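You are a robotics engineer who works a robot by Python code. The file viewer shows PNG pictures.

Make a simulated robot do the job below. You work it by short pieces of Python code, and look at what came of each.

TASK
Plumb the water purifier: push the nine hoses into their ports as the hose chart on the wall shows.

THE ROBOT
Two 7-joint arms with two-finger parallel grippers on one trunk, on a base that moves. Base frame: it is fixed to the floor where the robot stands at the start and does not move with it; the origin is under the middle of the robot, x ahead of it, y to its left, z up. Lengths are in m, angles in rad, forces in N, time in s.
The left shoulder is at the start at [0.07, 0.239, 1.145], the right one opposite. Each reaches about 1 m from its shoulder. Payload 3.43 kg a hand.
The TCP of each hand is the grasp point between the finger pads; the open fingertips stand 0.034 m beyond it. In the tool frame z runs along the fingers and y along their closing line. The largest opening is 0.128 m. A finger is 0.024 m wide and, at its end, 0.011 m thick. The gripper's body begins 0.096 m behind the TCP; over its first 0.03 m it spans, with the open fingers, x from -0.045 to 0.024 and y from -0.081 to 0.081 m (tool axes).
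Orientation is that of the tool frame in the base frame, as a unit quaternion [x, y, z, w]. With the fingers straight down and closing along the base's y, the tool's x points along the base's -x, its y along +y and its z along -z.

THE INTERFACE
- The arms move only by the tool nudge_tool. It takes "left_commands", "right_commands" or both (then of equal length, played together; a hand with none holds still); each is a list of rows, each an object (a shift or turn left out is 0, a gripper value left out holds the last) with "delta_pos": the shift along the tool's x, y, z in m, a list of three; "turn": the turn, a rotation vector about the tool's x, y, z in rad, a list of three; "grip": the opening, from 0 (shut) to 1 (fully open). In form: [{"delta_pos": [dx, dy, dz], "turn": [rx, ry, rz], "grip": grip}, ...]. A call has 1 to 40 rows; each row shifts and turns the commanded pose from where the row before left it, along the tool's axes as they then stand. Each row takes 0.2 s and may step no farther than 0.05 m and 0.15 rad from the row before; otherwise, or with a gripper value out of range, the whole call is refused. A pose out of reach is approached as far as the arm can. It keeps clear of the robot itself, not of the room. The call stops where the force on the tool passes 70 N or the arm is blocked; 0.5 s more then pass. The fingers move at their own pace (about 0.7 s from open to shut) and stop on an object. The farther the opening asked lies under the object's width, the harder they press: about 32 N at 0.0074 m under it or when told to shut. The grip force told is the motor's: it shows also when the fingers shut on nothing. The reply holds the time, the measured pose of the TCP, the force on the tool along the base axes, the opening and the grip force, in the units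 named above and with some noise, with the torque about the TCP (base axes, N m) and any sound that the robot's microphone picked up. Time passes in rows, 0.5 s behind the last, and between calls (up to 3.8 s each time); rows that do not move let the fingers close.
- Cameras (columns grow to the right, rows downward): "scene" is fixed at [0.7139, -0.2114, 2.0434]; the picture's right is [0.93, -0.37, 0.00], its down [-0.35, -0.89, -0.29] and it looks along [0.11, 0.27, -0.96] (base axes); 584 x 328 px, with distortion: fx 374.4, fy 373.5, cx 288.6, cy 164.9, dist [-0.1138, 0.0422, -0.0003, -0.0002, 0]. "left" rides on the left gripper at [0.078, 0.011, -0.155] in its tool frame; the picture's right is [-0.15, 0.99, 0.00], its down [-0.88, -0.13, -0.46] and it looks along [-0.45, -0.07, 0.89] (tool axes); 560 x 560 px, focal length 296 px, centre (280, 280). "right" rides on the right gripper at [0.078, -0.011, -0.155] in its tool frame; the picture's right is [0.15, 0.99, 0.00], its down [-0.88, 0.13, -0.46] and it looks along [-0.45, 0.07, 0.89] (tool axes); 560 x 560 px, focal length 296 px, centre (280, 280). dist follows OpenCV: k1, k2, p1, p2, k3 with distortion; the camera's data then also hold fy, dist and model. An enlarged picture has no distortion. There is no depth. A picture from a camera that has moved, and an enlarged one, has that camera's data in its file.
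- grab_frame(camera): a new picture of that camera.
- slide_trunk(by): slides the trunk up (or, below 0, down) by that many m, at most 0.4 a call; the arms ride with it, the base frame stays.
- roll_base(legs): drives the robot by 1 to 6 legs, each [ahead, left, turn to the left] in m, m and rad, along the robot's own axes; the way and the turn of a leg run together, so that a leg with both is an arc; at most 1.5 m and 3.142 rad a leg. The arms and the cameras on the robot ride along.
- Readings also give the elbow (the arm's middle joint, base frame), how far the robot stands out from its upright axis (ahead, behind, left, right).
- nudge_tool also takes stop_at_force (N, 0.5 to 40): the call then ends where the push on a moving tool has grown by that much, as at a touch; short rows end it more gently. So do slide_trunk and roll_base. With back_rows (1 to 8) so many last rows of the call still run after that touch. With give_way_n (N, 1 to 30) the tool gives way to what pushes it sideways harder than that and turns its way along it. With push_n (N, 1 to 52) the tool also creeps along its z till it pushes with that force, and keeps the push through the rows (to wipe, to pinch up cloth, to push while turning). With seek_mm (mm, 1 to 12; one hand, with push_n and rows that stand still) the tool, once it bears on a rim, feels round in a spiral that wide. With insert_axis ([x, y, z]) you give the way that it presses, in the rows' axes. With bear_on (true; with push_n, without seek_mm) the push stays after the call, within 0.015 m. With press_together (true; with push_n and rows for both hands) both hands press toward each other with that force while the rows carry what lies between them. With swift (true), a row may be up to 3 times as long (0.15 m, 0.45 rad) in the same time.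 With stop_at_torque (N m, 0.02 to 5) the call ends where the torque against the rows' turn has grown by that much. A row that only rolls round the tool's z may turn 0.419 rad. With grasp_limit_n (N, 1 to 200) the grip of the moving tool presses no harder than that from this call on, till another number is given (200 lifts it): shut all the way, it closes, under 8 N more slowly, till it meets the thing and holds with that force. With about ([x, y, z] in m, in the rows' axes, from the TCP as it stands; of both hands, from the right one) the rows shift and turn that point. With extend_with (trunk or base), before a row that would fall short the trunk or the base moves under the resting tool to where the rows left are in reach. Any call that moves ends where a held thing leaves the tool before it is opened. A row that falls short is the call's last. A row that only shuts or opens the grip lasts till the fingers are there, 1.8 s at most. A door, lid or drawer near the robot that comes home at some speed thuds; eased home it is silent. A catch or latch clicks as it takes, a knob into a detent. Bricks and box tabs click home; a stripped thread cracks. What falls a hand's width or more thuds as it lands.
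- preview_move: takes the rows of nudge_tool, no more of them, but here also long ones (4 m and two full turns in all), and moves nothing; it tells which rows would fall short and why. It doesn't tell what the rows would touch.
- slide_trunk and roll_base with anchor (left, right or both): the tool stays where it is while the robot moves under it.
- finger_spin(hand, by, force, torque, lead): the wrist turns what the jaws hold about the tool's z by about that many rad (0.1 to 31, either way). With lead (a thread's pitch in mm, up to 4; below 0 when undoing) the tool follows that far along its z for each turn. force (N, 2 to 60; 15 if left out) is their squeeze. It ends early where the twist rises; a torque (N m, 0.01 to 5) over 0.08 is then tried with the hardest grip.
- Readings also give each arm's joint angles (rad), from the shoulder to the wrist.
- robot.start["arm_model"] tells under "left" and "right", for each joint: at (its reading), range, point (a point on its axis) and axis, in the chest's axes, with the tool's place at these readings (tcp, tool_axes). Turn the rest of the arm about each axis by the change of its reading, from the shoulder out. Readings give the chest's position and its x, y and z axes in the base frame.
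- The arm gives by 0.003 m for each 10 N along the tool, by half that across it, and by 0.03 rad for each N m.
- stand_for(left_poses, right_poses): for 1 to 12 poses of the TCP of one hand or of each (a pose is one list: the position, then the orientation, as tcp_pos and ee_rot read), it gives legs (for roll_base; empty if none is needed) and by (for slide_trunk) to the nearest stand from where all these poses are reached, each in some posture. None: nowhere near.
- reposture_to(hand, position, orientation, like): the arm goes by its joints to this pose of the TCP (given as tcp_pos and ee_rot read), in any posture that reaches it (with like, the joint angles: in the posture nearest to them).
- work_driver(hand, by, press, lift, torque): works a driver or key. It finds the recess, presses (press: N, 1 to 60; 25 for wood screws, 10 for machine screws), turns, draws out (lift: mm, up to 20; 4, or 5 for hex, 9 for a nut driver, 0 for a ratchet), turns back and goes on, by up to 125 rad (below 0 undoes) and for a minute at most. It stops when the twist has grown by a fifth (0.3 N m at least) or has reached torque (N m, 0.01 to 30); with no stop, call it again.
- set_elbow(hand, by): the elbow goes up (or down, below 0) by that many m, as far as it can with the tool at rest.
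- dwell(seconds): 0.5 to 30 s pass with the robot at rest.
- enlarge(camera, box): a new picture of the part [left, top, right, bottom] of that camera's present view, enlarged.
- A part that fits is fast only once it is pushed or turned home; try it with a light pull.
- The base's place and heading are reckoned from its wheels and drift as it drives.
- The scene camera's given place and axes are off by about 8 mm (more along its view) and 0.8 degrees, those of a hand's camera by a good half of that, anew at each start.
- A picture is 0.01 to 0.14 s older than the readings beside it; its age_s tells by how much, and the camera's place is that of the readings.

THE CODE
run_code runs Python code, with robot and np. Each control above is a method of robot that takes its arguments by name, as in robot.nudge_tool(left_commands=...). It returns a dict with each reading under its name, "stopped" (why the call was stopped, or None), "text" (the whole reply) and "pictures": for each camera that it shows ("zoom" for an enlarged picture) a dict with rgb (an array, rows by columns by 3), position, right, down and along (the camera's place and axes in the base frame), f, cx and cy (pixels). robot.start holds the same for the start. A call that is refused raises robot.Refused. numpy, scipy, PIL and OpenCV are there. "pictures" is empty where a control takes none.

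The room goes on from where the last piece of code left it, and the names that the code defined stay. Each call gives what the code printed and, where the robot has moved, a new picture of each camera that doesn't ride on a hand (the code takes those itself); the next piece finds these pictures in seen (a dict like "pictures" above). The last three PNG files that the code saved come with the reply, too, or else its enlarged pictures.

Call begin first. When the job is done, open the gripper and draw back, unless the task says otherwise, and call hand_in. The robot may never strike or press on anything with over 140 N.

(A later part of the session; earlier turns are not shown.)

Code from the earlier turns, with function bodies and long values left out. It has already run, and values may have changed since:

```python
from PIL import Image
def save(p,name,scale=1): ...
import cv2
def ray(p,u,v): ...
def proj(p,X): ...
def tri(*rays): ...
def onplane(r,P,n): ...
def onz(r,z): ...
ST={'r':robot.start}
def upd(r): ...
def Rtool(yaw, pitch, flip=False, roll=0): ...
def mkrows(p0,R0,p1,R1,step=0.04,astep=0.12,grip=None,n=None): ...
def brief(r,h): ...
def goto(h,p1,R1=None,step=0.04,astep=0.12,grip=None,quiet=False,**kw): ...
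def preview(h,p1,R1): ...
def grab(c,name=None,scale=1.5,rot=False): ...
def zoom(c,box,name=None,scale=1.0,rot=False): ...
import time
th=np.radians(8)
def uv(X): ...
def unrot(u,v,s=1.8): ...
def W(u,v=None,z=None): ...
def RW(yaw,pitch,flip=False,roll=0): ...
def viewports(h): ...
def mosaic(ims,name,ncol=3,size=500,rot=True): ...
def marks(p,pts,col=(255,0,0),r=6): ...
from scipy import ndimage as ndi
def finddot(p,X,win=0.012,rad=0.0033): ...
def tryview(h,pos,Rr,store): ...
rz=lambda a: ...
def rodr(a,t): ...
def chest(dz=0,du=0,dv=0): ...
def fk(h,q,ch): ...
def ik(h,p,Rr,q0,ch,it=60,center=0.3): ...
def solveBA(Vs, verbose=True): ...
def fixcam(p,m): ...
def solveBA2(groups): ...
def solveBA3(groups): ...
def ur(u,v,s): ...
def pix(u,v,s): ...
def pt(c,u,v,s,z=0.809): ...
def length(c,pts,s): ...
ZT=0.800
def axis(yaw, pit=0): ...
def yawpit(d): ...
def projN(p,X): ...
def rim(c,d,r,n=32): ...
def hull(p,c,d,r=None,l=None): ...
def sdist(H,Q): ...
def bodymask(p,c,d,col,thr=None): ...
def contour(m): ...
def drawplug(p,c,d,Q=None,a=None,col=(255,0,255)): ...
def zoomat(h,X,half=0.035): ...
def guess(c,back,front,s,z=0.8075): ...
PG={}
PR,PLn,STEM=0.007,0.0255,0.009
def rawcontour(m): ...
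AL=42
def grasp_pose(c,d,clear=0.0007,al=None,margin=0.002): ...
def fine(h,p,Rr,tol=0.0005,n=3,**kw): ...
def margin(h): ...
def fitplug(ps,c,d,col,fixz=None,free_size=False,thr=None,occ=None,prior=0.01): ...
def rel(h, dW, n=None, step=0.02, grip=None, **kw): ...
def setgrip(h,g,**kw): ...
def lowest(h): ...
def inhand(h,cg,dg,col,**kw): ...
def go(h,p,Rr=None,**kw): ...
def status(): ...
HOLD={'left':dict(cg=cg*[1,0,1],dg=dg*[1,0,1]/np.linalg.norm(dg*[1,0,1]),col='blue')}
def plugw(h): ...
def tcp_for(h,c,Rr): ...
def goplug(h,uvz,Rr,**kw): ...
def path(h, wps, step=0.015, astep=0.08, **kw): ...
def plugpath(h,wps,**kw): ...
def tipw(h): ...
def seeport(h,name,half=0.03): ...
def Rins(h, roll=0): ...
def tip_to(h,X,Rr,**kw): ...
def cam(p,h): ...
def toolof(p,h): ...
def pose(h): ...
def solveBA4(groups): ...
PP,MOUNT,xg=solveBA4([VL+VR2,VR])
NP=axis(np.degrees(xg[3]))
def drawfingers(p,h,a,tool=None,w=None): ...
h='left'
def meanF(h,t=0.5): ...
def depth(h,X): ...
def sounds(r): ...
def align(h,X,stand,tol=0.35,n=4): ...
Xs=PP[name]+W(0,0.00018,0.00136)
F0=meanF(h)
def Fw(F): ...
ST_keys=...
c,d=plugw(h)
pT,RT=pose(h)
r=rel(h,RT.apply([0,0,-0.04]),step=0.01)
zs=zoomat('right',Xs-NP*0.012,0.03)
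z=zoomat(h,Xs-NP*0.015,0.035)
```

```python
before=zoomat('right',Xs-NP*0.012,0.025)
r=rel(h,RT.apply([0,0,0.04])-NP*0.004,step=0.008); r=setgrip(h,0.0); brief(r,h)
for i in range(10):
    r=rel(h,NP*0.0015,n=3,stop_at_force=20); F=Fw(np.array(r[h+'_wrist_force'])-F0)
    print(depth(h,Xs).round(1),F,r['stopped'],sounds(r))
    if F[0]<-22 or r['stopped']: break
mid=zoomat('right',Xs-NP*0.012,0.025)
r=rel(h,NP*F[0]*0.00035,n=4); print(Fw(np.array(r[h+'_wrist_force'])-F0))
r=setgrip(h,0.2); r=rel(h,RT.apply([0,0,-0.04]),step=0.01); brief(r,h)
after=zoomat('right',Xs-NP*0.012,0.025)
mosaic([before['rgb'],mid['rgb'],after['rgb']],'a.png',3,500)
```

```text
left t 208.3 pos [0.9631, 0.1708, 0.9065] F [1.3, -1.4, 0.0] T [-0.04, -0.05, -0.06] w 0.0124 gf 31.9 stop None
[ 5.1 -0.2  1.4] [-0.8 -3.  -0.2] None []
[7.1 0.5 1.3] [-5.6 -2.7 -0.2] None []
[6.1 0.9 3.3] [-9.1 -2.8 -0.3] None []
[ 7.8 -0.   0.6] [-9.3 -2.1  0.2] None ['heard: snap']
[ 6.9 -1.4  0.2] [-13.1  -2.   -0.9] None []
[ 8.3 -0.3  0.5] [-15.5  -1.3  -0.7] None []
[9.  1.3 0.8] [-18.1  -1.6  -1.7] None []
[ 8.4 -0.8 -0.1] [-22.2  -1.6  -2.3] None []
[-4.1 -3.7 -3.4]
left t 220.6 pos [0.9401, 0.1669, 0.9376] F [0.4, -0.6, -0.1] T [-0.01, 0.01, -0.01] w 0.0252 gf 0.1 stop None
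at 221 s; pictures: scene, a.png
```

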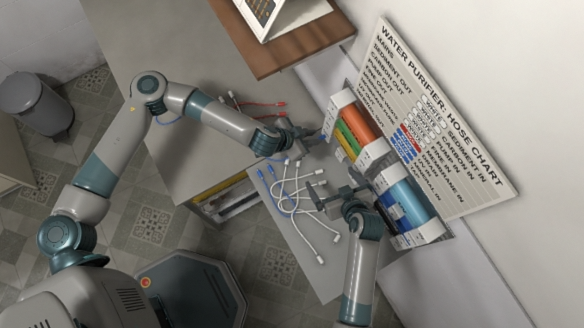

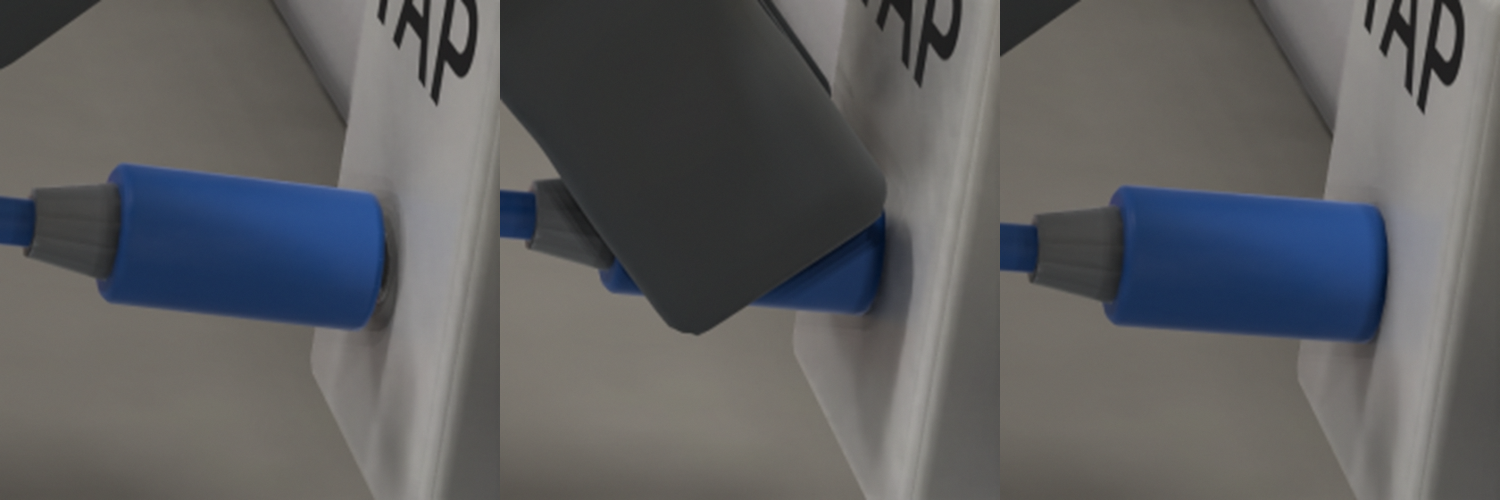

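```python
DONE={'TAP'}
def pose(h):
    p,Rr=toolof(robot.grab_frame(camera=h)['pictures'][h],h)
    return (p+np.array(ST['r'][h+'_tcp_pos']))/2,Rr
MARG=0.0048
def look_plug(h,c,d,col,**kw):
    z=zoomat(h,c); f=fitplug([z],c,d,col,fixz=ZT+PR,**kw); f['im']=drawplug(z,f['c'],f['d'],f['Q'][0]); f['z']=z
    print('  plug',uv(f['c']).round(4),'yaw %.1f rms %.2f'%(yawpit(f['d'])[0],f['rms']),'moved',((f['c']-c)*1000).round(1)); return f
def hover(h,c,d,col,up=0.16,op=0.25,al=None,hz=0.06,**kw):
    p,Rr=grasp_pose(c,d,margin=MARG,al=al)
    if up: go(h,p+[0,0,up],Rr,grip=op)
    go(h,p+[0,0,hz],Rr,step=0.02,grip=op); return look_plug(h,c,d,col,**kw)
def descend(h,f,col,al=None,**kw):
    p,Rr=grasp_pose(f['c'],f['d'],clear=0.020,margin=MARG,al=al); go(h,p,Rr,step=0.015)
    z=zoomat(h,f['c']); f=fitplug([z],f['c'],f['d'],col,fixz=ZT+PR,**kw)
    p,_=grasp_pose(f['c'],f['d'],clear=0.004,margin=MARG,al=al); r=rel(h,p-z['tool'][0],step=0.004,stop_at_force=5)
    if not r['stopped']: r=rel(h,[0,0,-0.010],n=14,stop_at_force=3)
    z=zoomat(h,f['c']); pT,RT=z['tool']; zl=(pT+RT.apply([0.012,0,0.034]))[2]
    f=fitplug([z],f['c'],f['d'],col,fixz=zl+PR,**kw); f['im']=drawplug(z,f['c'],f['d'],f['Q'][0])
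    p,_=grasp_pose(f['c'],f['d'],margin=MARG,al=al); e=p-pT; e[2]=0.0008
    f['shift']=e; f['cg']=RT.inv().apply(f['c']-pT-e); f['dg']=RT.inv().apply(f['d']); f['touch']=bool(r['stopped']) and abs(zl-ZT)<0.003
    print('  touch',f['touch'],'z %.4f'%zl,'shift',(RT.inv().apply(e)*1000).round(1),'cg',(f['cg']*1000).round(1),'dg',f['dg'].round(3),'rms %.2f'%f['rms']); return f
def close(h,f,col):
    rel(h,f['shift'],n=2); r=setgrip(h,0.0); w=r[h+'_width']
    dg=f['dg']*[1,0,1]; HOLD[h]=dict(cg=f['cg']*[1,0,1],dg=dg/np.linalg.norm(dg),col=col)
    r=rel(h,[0,0,0.025],step=0.008); print('  width',w,r[h+'_width'],r['stopped'])
    z=zoomat(h,plugw(h)[0],0.03); return drawheld(h,z)
def drawheld(h,z,a=None):
    pT,RT=z['tool']; return drawplug(z,pT+RT.apply(HOLD[h]['cg']),RT.apply(HOLD[h]['dg']),a=a)
def sight(h,name,roll=0,stand=0.028,step=0.012):
    Ri=Rins(h,roll); off=Ri.apply([0,0.0028 if h=='left' else -0.0028,0])
    tip_to(h,PP[name]-NP*stand+off,Ri,step=step,astep=0.08); upd(robot.dwell(seconds=0.5))
    Xs,z=seeport(h,name,0.04); pT,RT=z['tool']; tip=pT+RT.apply(HOLD[h]['cg']+HOLD[h]['dg']*(PLn/2+STEM))
    S_=dict(name=name,ok=Xs is not None,im=drawheld(h,z,marks(z,[Xs if Xs is not None else PP[name]])),z=z,tip=tip)
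    if Xs is None: print('  port not seen'); Xs=PP[name]
    S_['X']=Xs; S_['e']=Xs-tip; print('  ',name,'seen-model',((uv(Xs)-uv(PP[name]))*1000).round(1),'port-tip',(uv(S_['e'])*1000).round(1)); return S_
def pushhome(h,F0,X,fmax=22,n=12):
    snap=False
    for i in range(n):
        r=rel(h,NP*0.002,n=3,stop_at_force=20); F=Fw(np.array(r[h+'_wrist_force'])-F0); s=sounds(r)
        print('   ',depth(h,X).round(1),F,r['stopped'] or '',s)
        snap|=any('snap' in x for x in s)
        if snap or F[0]<-fmax or r['stopped']: break
    return snap,F
def enter(h,S_):
    X=S_['X']; r=rel(h,S_['e']-NP*0.004,step=0.006,stop_at_force=6); F0=meanF(h)
    if r['stopped']: brief(r,h); return False,F0
    r=rel(h,NP*0.012,n=16,stop_at_force=6); dp=depth(h,X); print('   entered',dp.round(1),Fw(np.array(r[h+'_wrist_force'])-F0),sounds(r))
    return dp[0]>2.5,F0
def letgo(h,F0,F,back=0.04,op=0.19,pull=True):
    r=rel(h,NP*F[0]*0.0004,n=3); F=Fw(np.array(r[h+'_wrist_force'])-F0)
    if pull:
        p0=pose(h)[0]; tot=0
        for i in range(5):
            if F[0]>2.5: break
            r=rel(h,-NP*0.0012,n=2); tot+=1; F=Fw(np.array(r[h+'_wrist_force'])-F0)
        print('   pull',F,'moved %.1f mm'%((pose(h)[0]-p0)@NP*1000))
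        if F[0]>1: rel(h,NP*F[0]*0.0003,n=1)
    setgrip(h,op); pT,RT=pose(h); r=rel(h,RT.apply([0,0,-back]),step=0.01,stop_at_force=8)
    if r['stopped']: brief(r,h)
    return zoomat(h,tipw(h)+RT.apply([0,0,back])-NP*0.02,0.04)['rgb']
pT,RT=pose('left'); go('left',pT+RT.apply([0,0,-0.08]))
go('left',W(0.80,0.12,1.10),RW(-50,35),grip=1.0)
go('right',W(0.86,-0.22,1.05),RW(20,AL))
f=hover('right',*PG['P3b'],'white')
mosaic([grab('left')['rgb'],grab('right')['rgb'],f['im']],'a.png',3,500); status()
```

```text
plug [ 0.9674 -0.1959  0.807 ] yaw 52.7 rms 6.00 moved [46.5 -0.3 -0.5]
left tcp [0.799 0.12  1.101] elb [0.45 0.41 1.19] F [1.5, -0.4, -0.5] w 0.1279 marg [1.23 1.42 1.17 0.66 1.05 0.75 2.86]
right tcp [ 0.901 -0.18   0.894] elb [ 0.67 -0.44  1.13] F [0.6, 0.4, -0.4] w 0.0323 marg [1.43 0.48 0.83 1.   2.03 0.39 1.11]
at 230 s; pictures: scene, a.png
```

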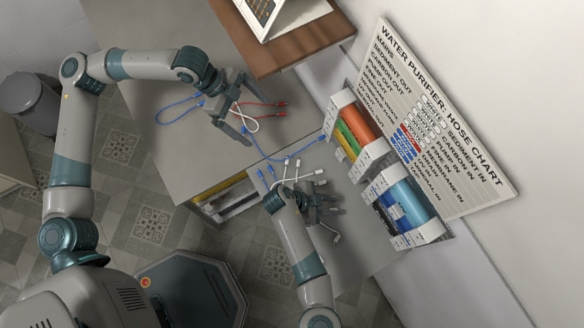

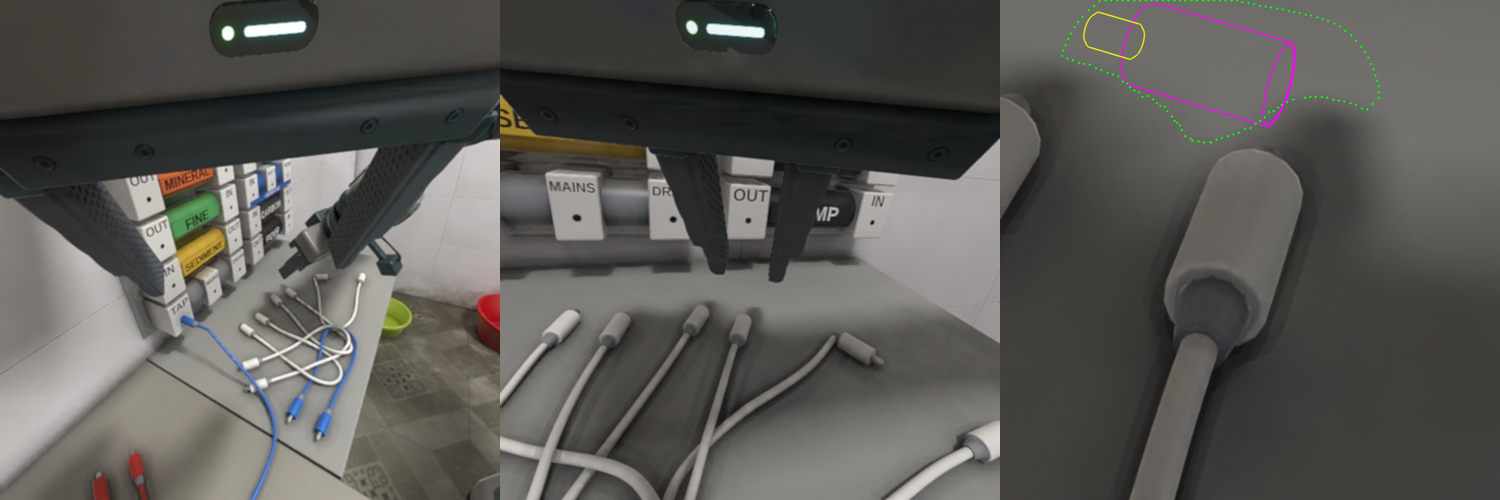

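```python
from scipy.optimize import minimize
def feat(p,col):
    a=p['rgb'].astype(np.float32); sm=a.sum(2)+10
    if col=='blue': return (a[...,2]-a[...,0])/sm*2.5
    if col=='red': return (a[...,0]-a[...,1])/sm*2.5
    return np.log(sm)
def edgepts(p,c,d,n=72):
    H=hull(p,c,d); Hc=np.vstack([H,H[:1]]); sl=np.r_[0,np.cumsum(np.linalg.norm(np.diff(Hc,axis=0),axis=1))]
    t=(np.arange(n)+0.5)/n*sl[-1]; Q=np.c_[np.interp(t,sl,Hc[:,0]),np.interp(t,sl,Hc[:,1])]
    T=np.roll(Q,-1,0)-np.roll(Q,1,0); N=np.c_[T[:,1],-T[:,0]]; N/=np.linalg.norm(N,axis=1)[:,None]
    if ((Q-Q.mean(0))*N).sum()<0: N=-N
    return Q,N
def escore(G,Q,N,e,sat=0.2):
    a=ndi.map_coordinates(G,(Q-N*e)[:,::-1].T,order=1,mode='nearest');b=ndi.map_coordinates(G,(Q+N*e)[:,::-1].T,order=1,mode='nearest')
    return np.tanh((a-b)/sat)
def fitplug(ps,c,d,col,fixz=None,rng=0.008,yrng=15,**kw):
    c0=np.array(c,float); y0,p0=yawpit(d)
    if fixz is not None: c0[2]=fixz;p0=0
    Fs=[feat(p,col) for p in ps]; SS=[p['f']/((c0-p['position'])@p['along'])/1000 for p in ps]
    def unp(x):
        if fixz is not None: return c0+np.r_[x[:2],0]/1e3,axis(y0+x[2]*3)
        return c0+np.r_[x[0],x[1],x[3]]/1e3,axis(y0+x[2]*3,p0+x[4]*3)
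    def sc(x,Gs,e): 
        cc,dd=unp(x); return np.mean([escore(G,*edgepts(p,cc,dd),e*s).mean() for p,G,s in zip(ps,Gs,SS)])
    nx=3 if fixz is not None else 5
    Gs=[cv2.GaussianBlur(F,(0,0),0.6*s) for F,s in zip(Fs,SS)]; cand=[]
    g=np.arange(-rng*1e3,rng*1e3+0.1,1.0)
    for yy in np.arange(-yrng,yrng+0.1,5)/3:
        base=np.zeros(nx);base[2]=yy; cc,dd=unp(base); tot=0
        for p,G,s in zip(ps,Gs,SS):
            Q,N=edgepts(p,cc,dd,40); q0=projN(p,cc[None])[0]; GX,GY=np.meshgrid(g,g); off=projN(p,cc+np.c_[GX.ravel(),GY.ravel(),0*GX.ravel()]/1e3)-q0
            tot=tot+escore(G,(Q[None]+off[:,None]).reshape(-1,2),np.tile(N,(len(off),1)),1.0*s).reshape(len(off),-1).mean(1)
        i=np.argmax(tot); base[:2]=GX.ravel()[i],GY.ravel()[i]; cand.append((tot[i],base))
    x=max(cand,key=lambda t:t[0])[1]
    for bl,e in [(0.45,0.7),(0.18,0.3)]:
        Gs=[cv2.GaussianBlur(F,(0,0),bl*s) for F,s in zip(Fs,SS)]
        o=minimize(lambda x:-sc(x,Gs,e),x,method='Nelder-Mead',options=dict(initial_simplex=np.vstack([x,x+np.eye(nx)*e]),xatol=0.03,fatol=1e-4,maxfev=400)); x=o.x
    c,d=unp(x); return dict(c=c,d=d,rms=-o.fun,Q=[None]*len(ps))
t0=time.time(); f=look_plug('right',*PG['P3b'],'white'); print(time.time()-t0)
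f_=look_plug('right',*PG['P3a'],'white')
mosaic([f['im'],f_['im']],'a.png',2,500)
```

```text
plug [ 0.922  -0.1888  0.807 ] yaw -27.5 rms 0.68 moved [ 0.7  0.4 -0.5]
1.3042128086090088
  plug [ 0.9411 -0.1533  0.807 ] yaw -28.5 rms 0.76 moved [ 0.9 -0.6 -0.5]
at 230 s; pictures: a.png
```

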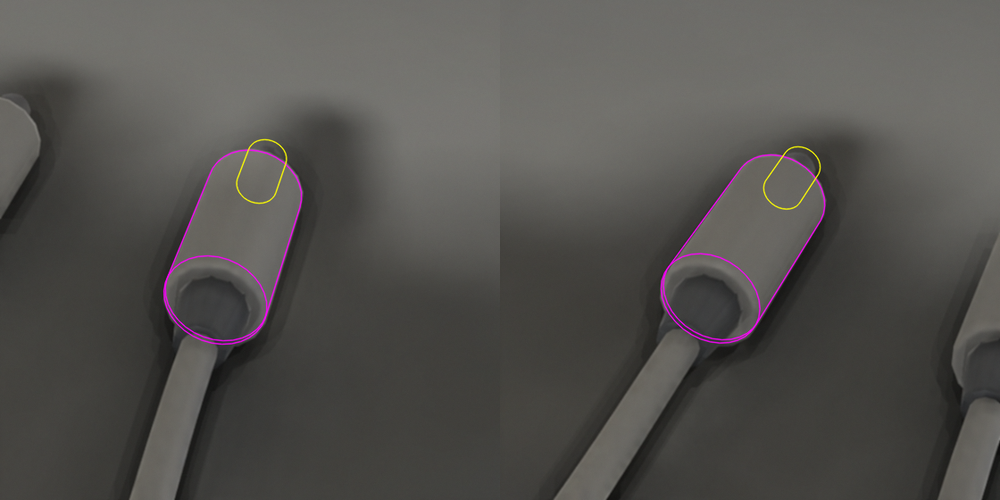

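```python
f=descend('right',f,'white',rng=0.004,yrng=5)
assert f['touch'] and f['rms']>0.45
im=close('right',f,'white')
mosaic([f['im'],im],'a.png',2,500); status()
```

```text
touch True z 0.8016 shift [ 0.8  0.5 -1.8] cg [ 0.6 -0.2 36. ] dg [-0.741 -0.008  0.672] rms 0.79
  width 0.0127 0.0127 None
left tcp [0.799 0.12  1.101] elb [0.45 0.41 1.19] F [0.6, -0.4, 0.5] w 0.1279 marg [1.22 1.42 1.18 0.66 1.05 0.74 2.86]
right tcp [ 0.901 -0.177  0.858] elb [ 0.67 -0.43  1.1 ] F [0.2, 0.5, -0.8] w 0.0127 marg [1.49 0.44 0.82 1.07 2.06 0.37 1.06]
at 238 s; pictures: scene, a.png
```

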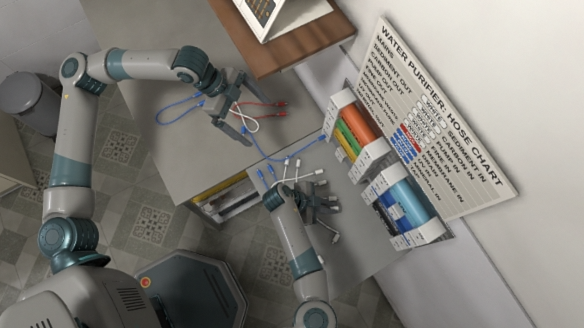

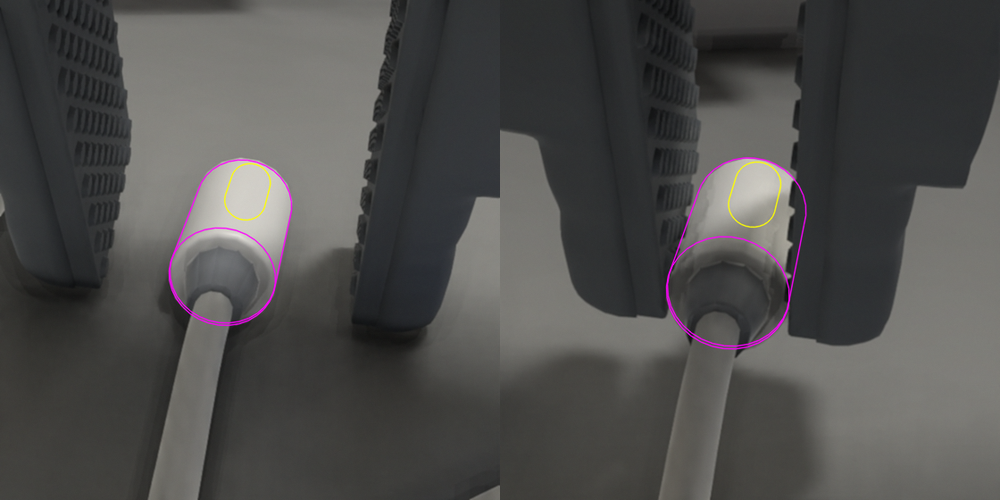

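```python
go('left',W(0.82,0.14,1.08),RW(-75,45))
ims=[]
def watch(h='left',box=None):
    return (grab(h) if box is None else zoom(h,box))['rgb']
for x in [(0.90,-0.17,0.98),(0.89,-0.15,1.08),(0.89,-0.15,1.16)]:
    r=goplug('right',x,RW(-10,AL),step=0.015,stop_at_force=5); ims.append(watch('left',[120,60,440,380]))
    if r['stopped']: break
mosaic(ims,'a.png',3,520); status()
```

```text
left tcp [0.819 0.139 1.08 ] elb [0.46 0.41 1.16] F [0.3, 0.4, 0.3] w 0.1279 marg [1.41 1.45 1.28 0.96 0.71 0.69 2.13]
right tcp [ 0.864 -0.146  1.187] elb [ 0.65 -0.45  1.3 ] F [0.4, 0.5, -0.3] w 0.0127 marg [1.06 0.49 1.12 0.98 1.7  0.25 1.46]
at 255 s; pictures: scene, a.png
```

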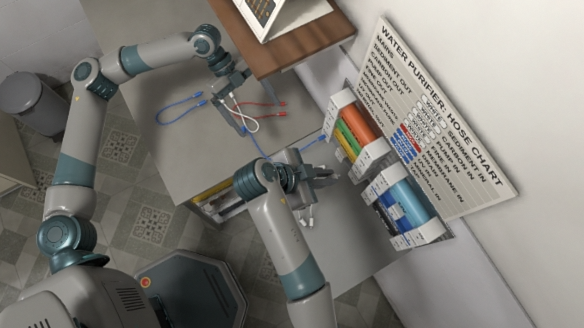

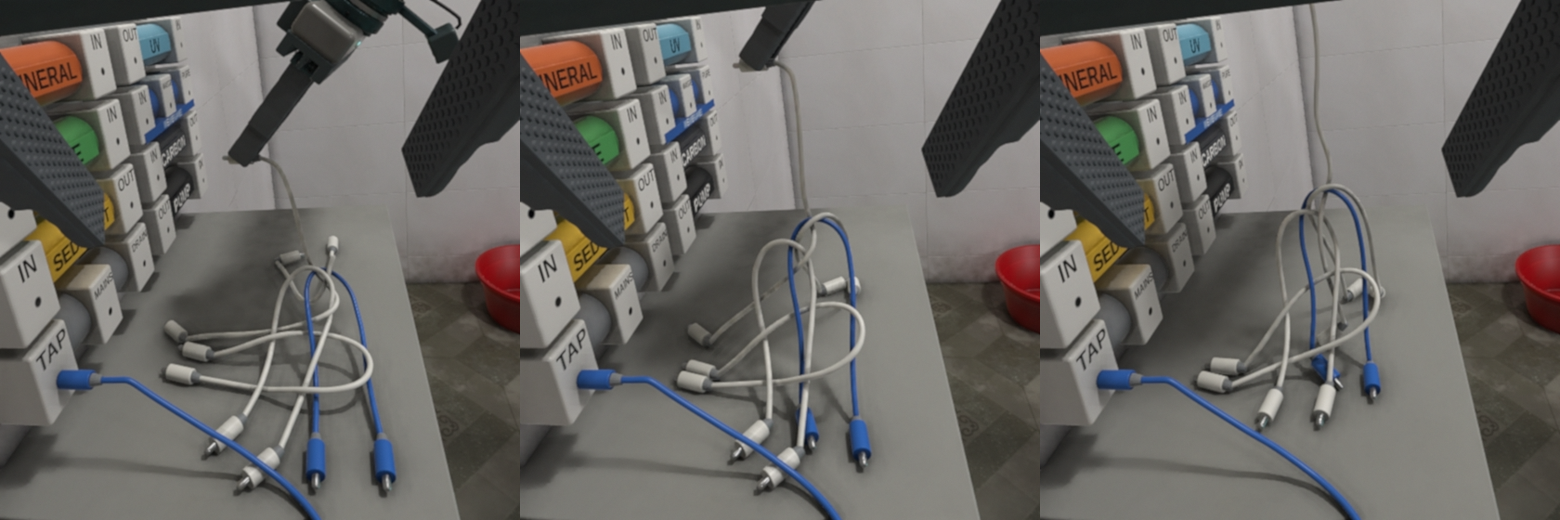

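```python
a=zoom('left',[175,100,345,270]); 
Image.fromarray(a['rgb']).resize((1000,1000),Image.LANCZOS).rotate(180).save('a.png')
go('left',W(0.72,0.02,1.02),RW(-50,42))
p=cam(grab('left'),'left'); q=proj(p,W(0.82,-0.13,0.88))
b=zoom('left',[q[0]-100,q[1]-100,q[0]+100,q[1]+100],'b.png',1.8,rot=True)
```

```text
at 257 s; pictures: scene, a.png, b.png
```

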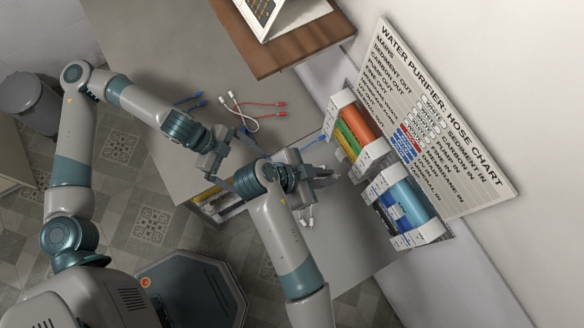

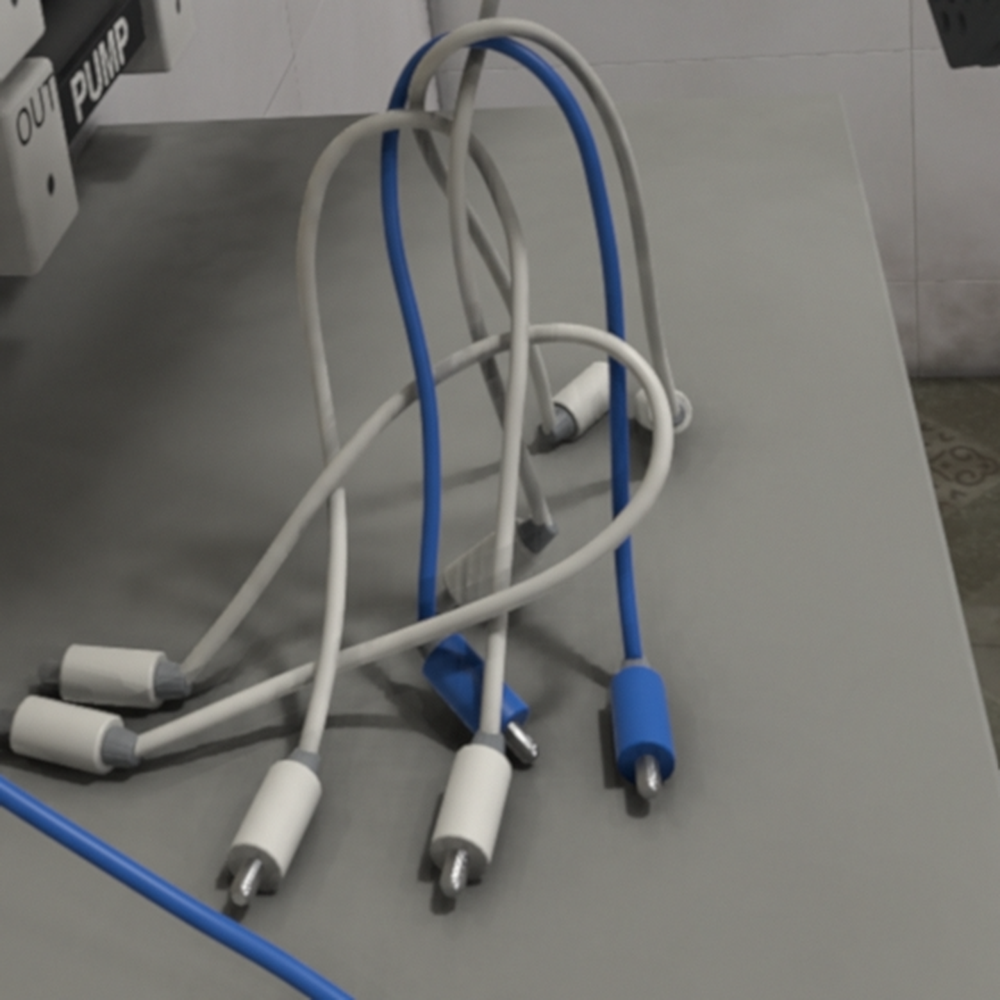

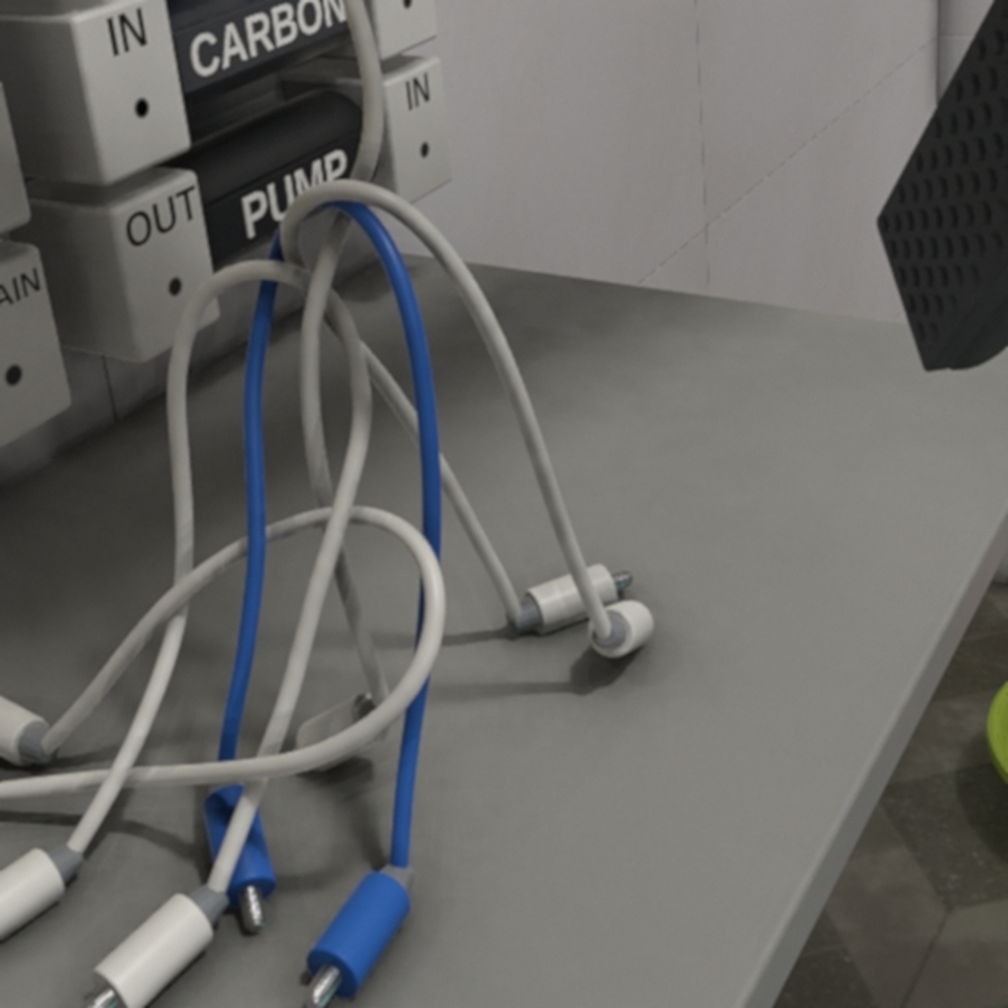

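```python
ims=[]
box=[q[0]-120,q[1]-110,q[0]+120,q[1]+130]
for zz in [1.20,1.24,1.28,1.32]:
    r=goplug('right',(0.88,-0.16,zz),RW(0,AL-5),step=0.01,stop_at_force=5); ims.append(watch('left',box))
    if r['stopped']: break
mosaic(ims,'a.png',2,560); status()
```

```text
left tcp [0.72  0.021 1.019] elb [0.43 0.42 1.15] F [0.0, -0.4, -0.2] w 0.1279 marg [1.38 1.37 1.13 0.23 1.36 1.04 2.73]
right tcp [ 0.858 -0.159  1.35 ] elb [ 0.61 -0.44  1.38] F [-0.5, -0.3, -0.4] w 0.0127 marg [0.86 0.47 1.3  1.16 1.5  0.21 1.91]
at 267 s; pictures: scene, a.png
```

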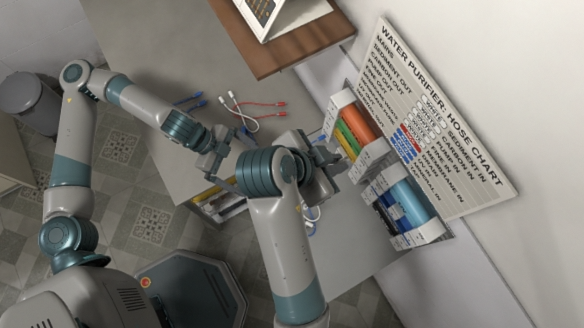

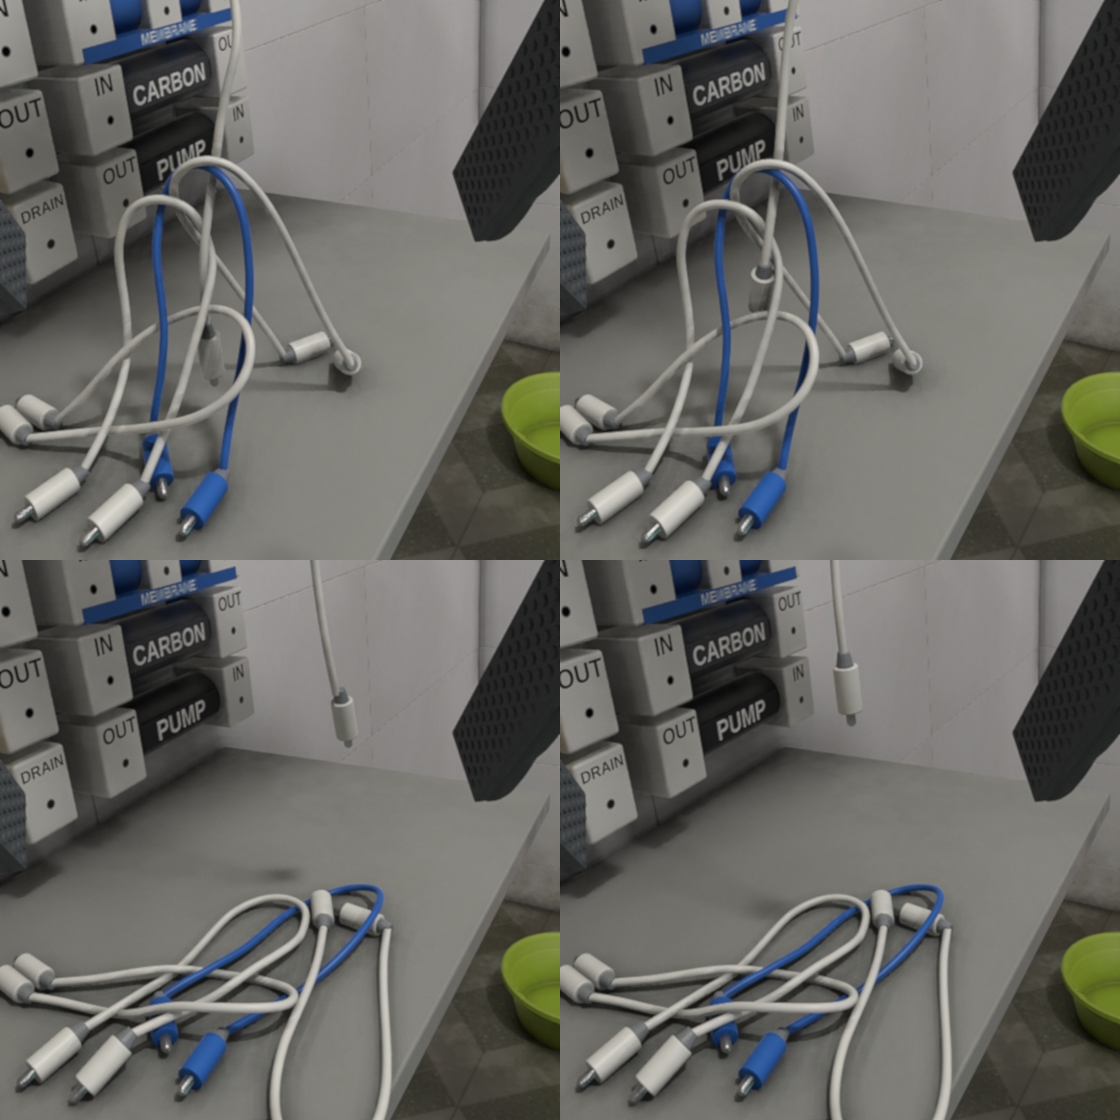

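```python
z=cam(zoom('left',box),'left')
o,dd=ray(z,*pix(851-560,724-560,1)); s_=0.014*z['f']/25.5; X=o+dd*s_/(dd@z['along']); print('tip',uv(X),'held',uv(plugw('right')[0]))
go('left',W(0.80,-0.02,1.06),RW(-50,12))
grab('left','a.png',1.8,rot=True);
```

```text
tip [ 0.8156 -0.1522  0.9539] held [ 0.879  -0.1589  1.3204]
at 269 s; pictures: scene, a.png
```

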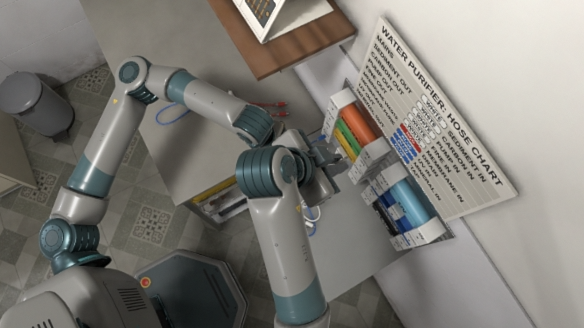

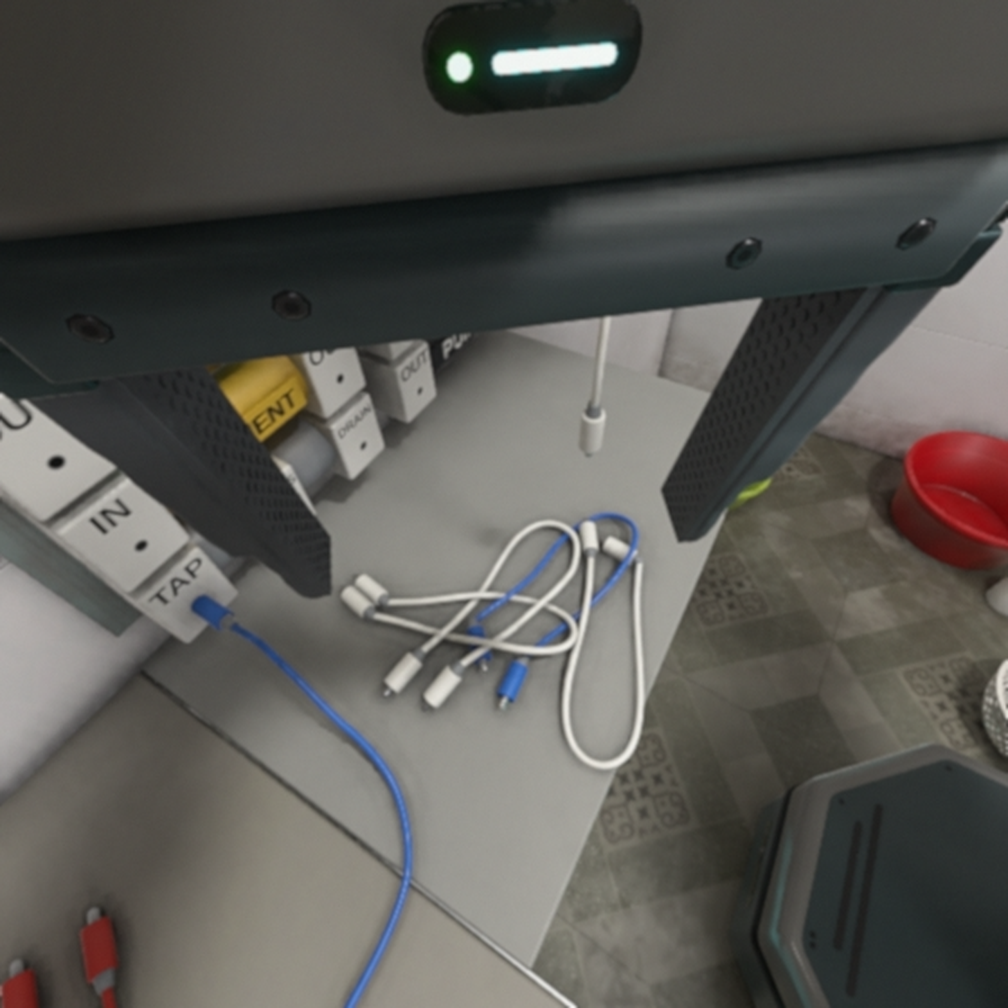

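```python
go('left',W(0.80,0.02,1.10),RW(-60,40))
h='right'; Ri=Rins(h)
goplug(h,(0.90,-0.30,1.30),Ri,step=0.02); goplug(h,(0.965,-0.30,1.20),Ri,step=0.015); upd(robot.dwell(seconds=2))
plugpath(h,[((0.96,-0.30,1.17),Ri),((0.925,-0.30,1.145),Ri),((0.88,-0.305,1.11),Ri),((0.86,-0.34,1.06),Ri),((0.88,-0.385,0.98),Ri),((0.94,-0.385,0.90),Ri)],step=0.012)
S_=sight(h,'PUMP_IN')
mosaic([S_['im'],grab('left')['rgb']],'a.png',2,650); status()
```

```text
PUMP_IN seen-model [ 0.  -1.3 -0.6] port-tip [27.5  2.6 -0.6]
left tcp [0.801 0.02  1.101] elb [0.5  0.38 1.18] F [-0.2, 0.0, -0.4] w 0.1279 marg [1.31 1.41 1.27 0.63 1.05 0.82 2.86]
right tcp [ 0.943 -0.387  0.905] elb [ 0.6  -0.68  1.09] F [0.0, 0.0, -0.3] w 0.0127 marg [1.53 1.05 1.02 0.74 2.11 0.76 1.75]
at 288 s; pictures: scene, a.png
```

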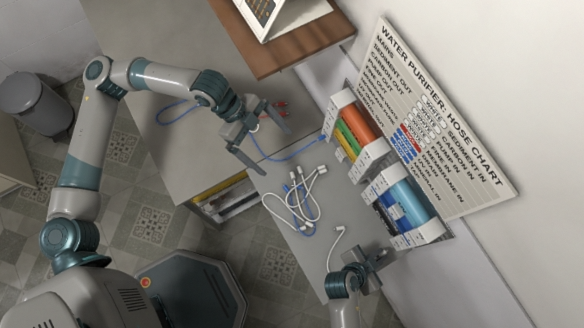

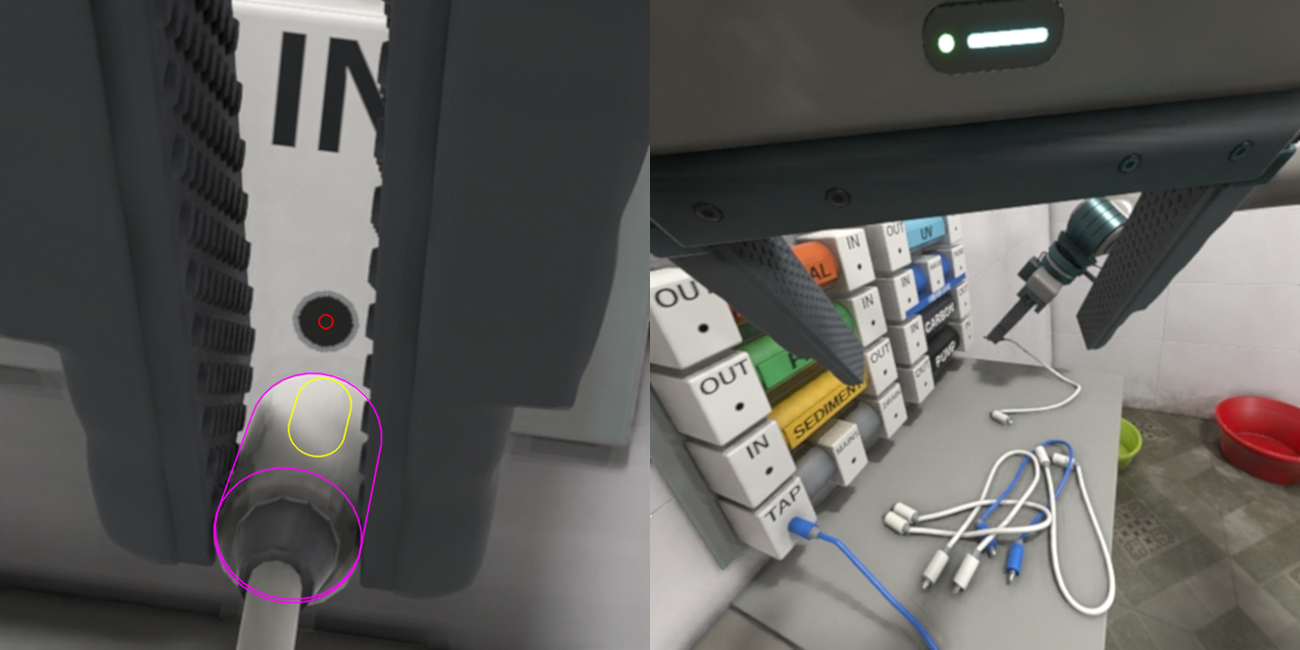

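```python
def seat(h,S_,**kw):
    ok,F0=enter(h,S_); ST['F0']=F0
    if not ok: return False,None
    snap,F=pushhome(h,F0,S_['X']); ST['F']=F
    if not snap: return False,None
    r=rel(h,NP*0.001,n=2); F=Fw(np.array(r[h+'_wrist_force'])-F0)
    im=letgo(h,F0,F,**kw); DONE.add(S_['name']); return True,im
ok,im=seat(h,S_); print(ok)
if ok:
    go(h,W(0.86,-0.33,1.0),RW(10,20)); mosaic([im,grab(h)['rgb']],'a.png',2,700)
```

```text
entered [5.2 1.5 0.2] [ 0.1 -0.2 -0.5] []
    [5.1 1.7 0. ] [-3.2 -1.1 -0.6]  []
    [5.2 0.9 0.6] [-8.1 -0.4 -0.3]  []
    [5.8 0.5 0.8] [-10.7   0.1  -0.5]  []
    [ 8.4  0.7 -0.5] [-8.5  0.2 -0.5]  ['heard: snap']
   pull [ 4.8  1.  -3.6] moved 0.4 mm
True
at 306 s; pictures: scene, a.png
```

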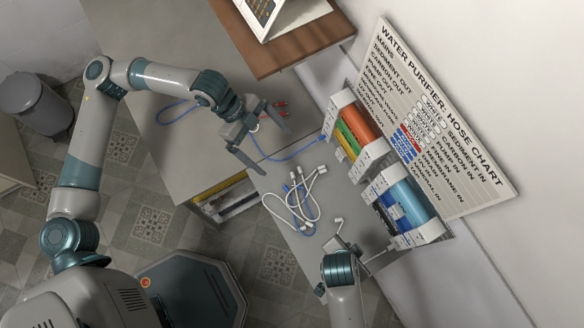

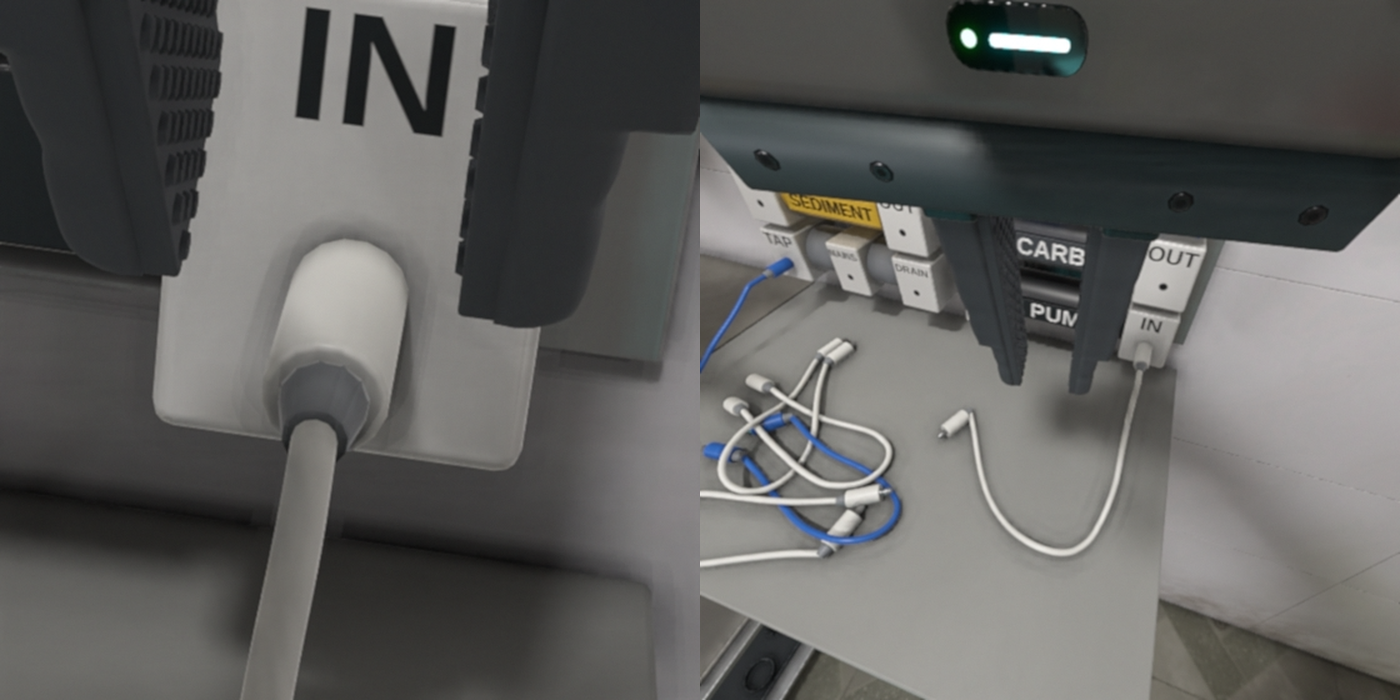

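```python
def topview(h,u0,u1,v0,v1,name=None,z=0.805,ppm=None,size=1000):
    p=cam(grab(h),h); C=np.array([W(u,v,z) for u in(u0,u1) for v in(v0,v1)]); q=projN(p,C)
    lo=np.clip(q.min(0)-3,0,560);hi=np.clip(q.max(0)+3,0,560); zc=cam(zoom(h,[lo[0],lo[1],hi[0],hi[1]]),h)
    ppm=ppm or size/max(u1-u0,v1-v0); H=int((u1-u0)*ppm);Wd=int((v1-v0)*ppm)
    U,V=np.meshgrid(u1-(np.arange(H)+.5)/ppm,v1-(np.arange(Wd)+.5)/ppm,indexing='ij')
    X=np.c_[(U*np.cos(th)-V*np.sin(th)).ravel(),(U*np.sin(th)+V*np.cos(th)).ravel(),np.full(U.size,z)]
    Q=projN(zc,X).astype(np.float32).reshape(H,Wd,2); a=cv2.remap(zc['rgb'],Q[...,0],Q[...,1],cv2.INTER_CUBIC)
    a=np.clip(a.astype(float)*1.2,0,255).astype(np.uint8); o=a.copy()
    for u in np.arange(np.ceil(u0/.05)*.05,u1,.05):
        y=int((u1-u)*ppm); cv2.line(o,(0,y),(Wd,y),(255,255,0),1); cv2.putText(a,'%.2f'%u,(2,y-3),0,0.5,(255,255,0),1,cv2.LINE_AA);cv2.putText(o,'%.2f'%u,(2,y-3),0,0.5,(255,255,0),1,cv2.LINE_AA)
    for v in np.arange(np.ceil(v0/.05)*.05,v1,.05):
        x=int((v1-v)*ppm); cv2.line(o,(x,0),(x,H),(255,255,0),1); cv2.putText(a,'%.2f'%v,(x+2,14),0,0.5,(255,255,0),1,cv2.LINE_AA);cv2.putText(o,'%.2f'%v,(x+2,14),0,0.5,(255,255,0),1,cv2.LINE_AA)
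    a=cv2.addWeighted(a,0.65,o,0.35,0)
    if name: Image.fromarray(a).save(name)
    ST['tv']=(u1,v1,ppm,z,zc); return a
def tv(x,y,z=0.807):
    u1,v1,ppm,z0,zc=ST['tv']; X=W(u1-y/ppm,v1-x/ppm,z0); o=zc['position']; return onz((o,X-o),z)
def tvplug(back,front):
    a,b=tv(*back),tv(*front); return (a+b)/2,(b-a)/np.linalg.norm(b-a)
go('right',W(0.90,-0.22,1.0),RW(0,5),grip=1.0)
topview('right',0.72,1.0,-0.44,0.0,'a.png');
```

```text
at 308 s; pictures: scene, a.png
```

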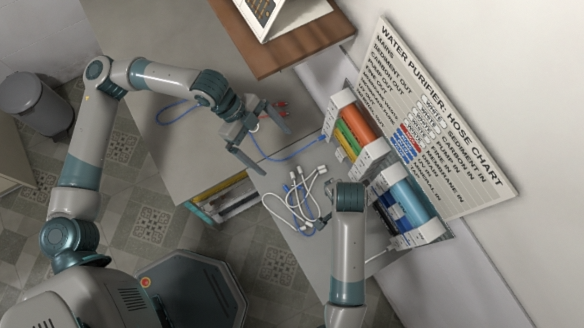

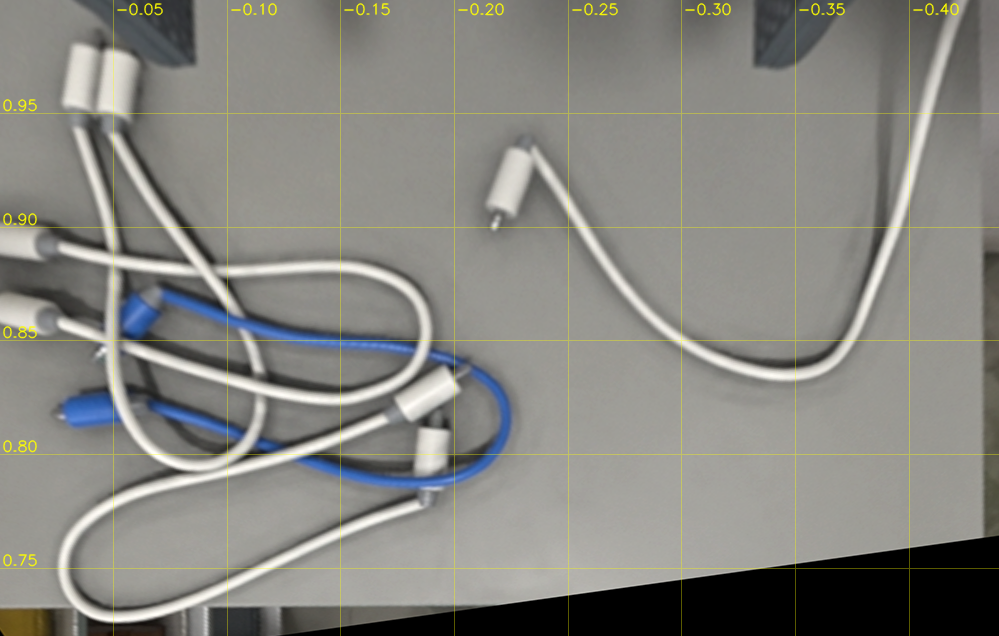

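```python
def pinch_pose(X,yaw,al=15,clear=0.0012):
    Rr=RW(yaw,al); Lc=np.array(X)-axis(yaw)*0.006; Lc[2]=ZT+clear; return Lc-Rr.apply([0.012,0,0.034]),Rr
h='right'
X=tv(578,222,0.804); print(uv(X))
p,Rr=pinch_pose(X,28)
go(h,p+[0,0,0.05],Rr,grip=0.16); go(h,p+[0,0,0.006],Rr,step=0.01)
r=rel(h,[0,0,-0.009],n=12,stop_at_force=3); print(lowest(h),r['stopped']); rel(h,[0,0,0.0008])
a=zoomat(h,X,0.06)['rgb']
r=setgrip(h,0.02); brief(r,h)
rel(h,[0,0,0.003]); r=rel(h,axis(-152)*0.095,step=0.008,stop_at_force=6); brief(r,h)
rel(h,[0,0,-0.002]); b=grab(h)['rgb']
setgrip(h,0.16); rel(h,[0,0,0.04],step=0.01)
mosaic([a,b],'b.png',2,500)
go('right',W(0.88,-0.25,1.0),RW(0,5),grip=1.0)
topview('right',0.72,1.0,-0.44,0.0,'a.png');
```

```text
[ 0.9026 -0.2544  0.804 ]
[ 0.9248 -0.1297  0.8005] stopped in row 12 (right hand): the force on the tool changed by as much as was asked; the commanded pose now lies on the row's line, as far along as the tool got
right t 315.6 pos [0.927, -0.1283, 0.8368] F [0.0, -0.6, -0.6] T [0.0, 0.0, -0.01] w 0.0043 gf 7.6 stop None
right t 320.7 pos [0.8496, -0.1833, 0.8385] F [0.0, 0.5, -0.3] T [-0.03, 0.0, -0.01] w 0.0043 gf 7.2 stop None
at 326 s; pictures: scene, b.png, a.png
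```

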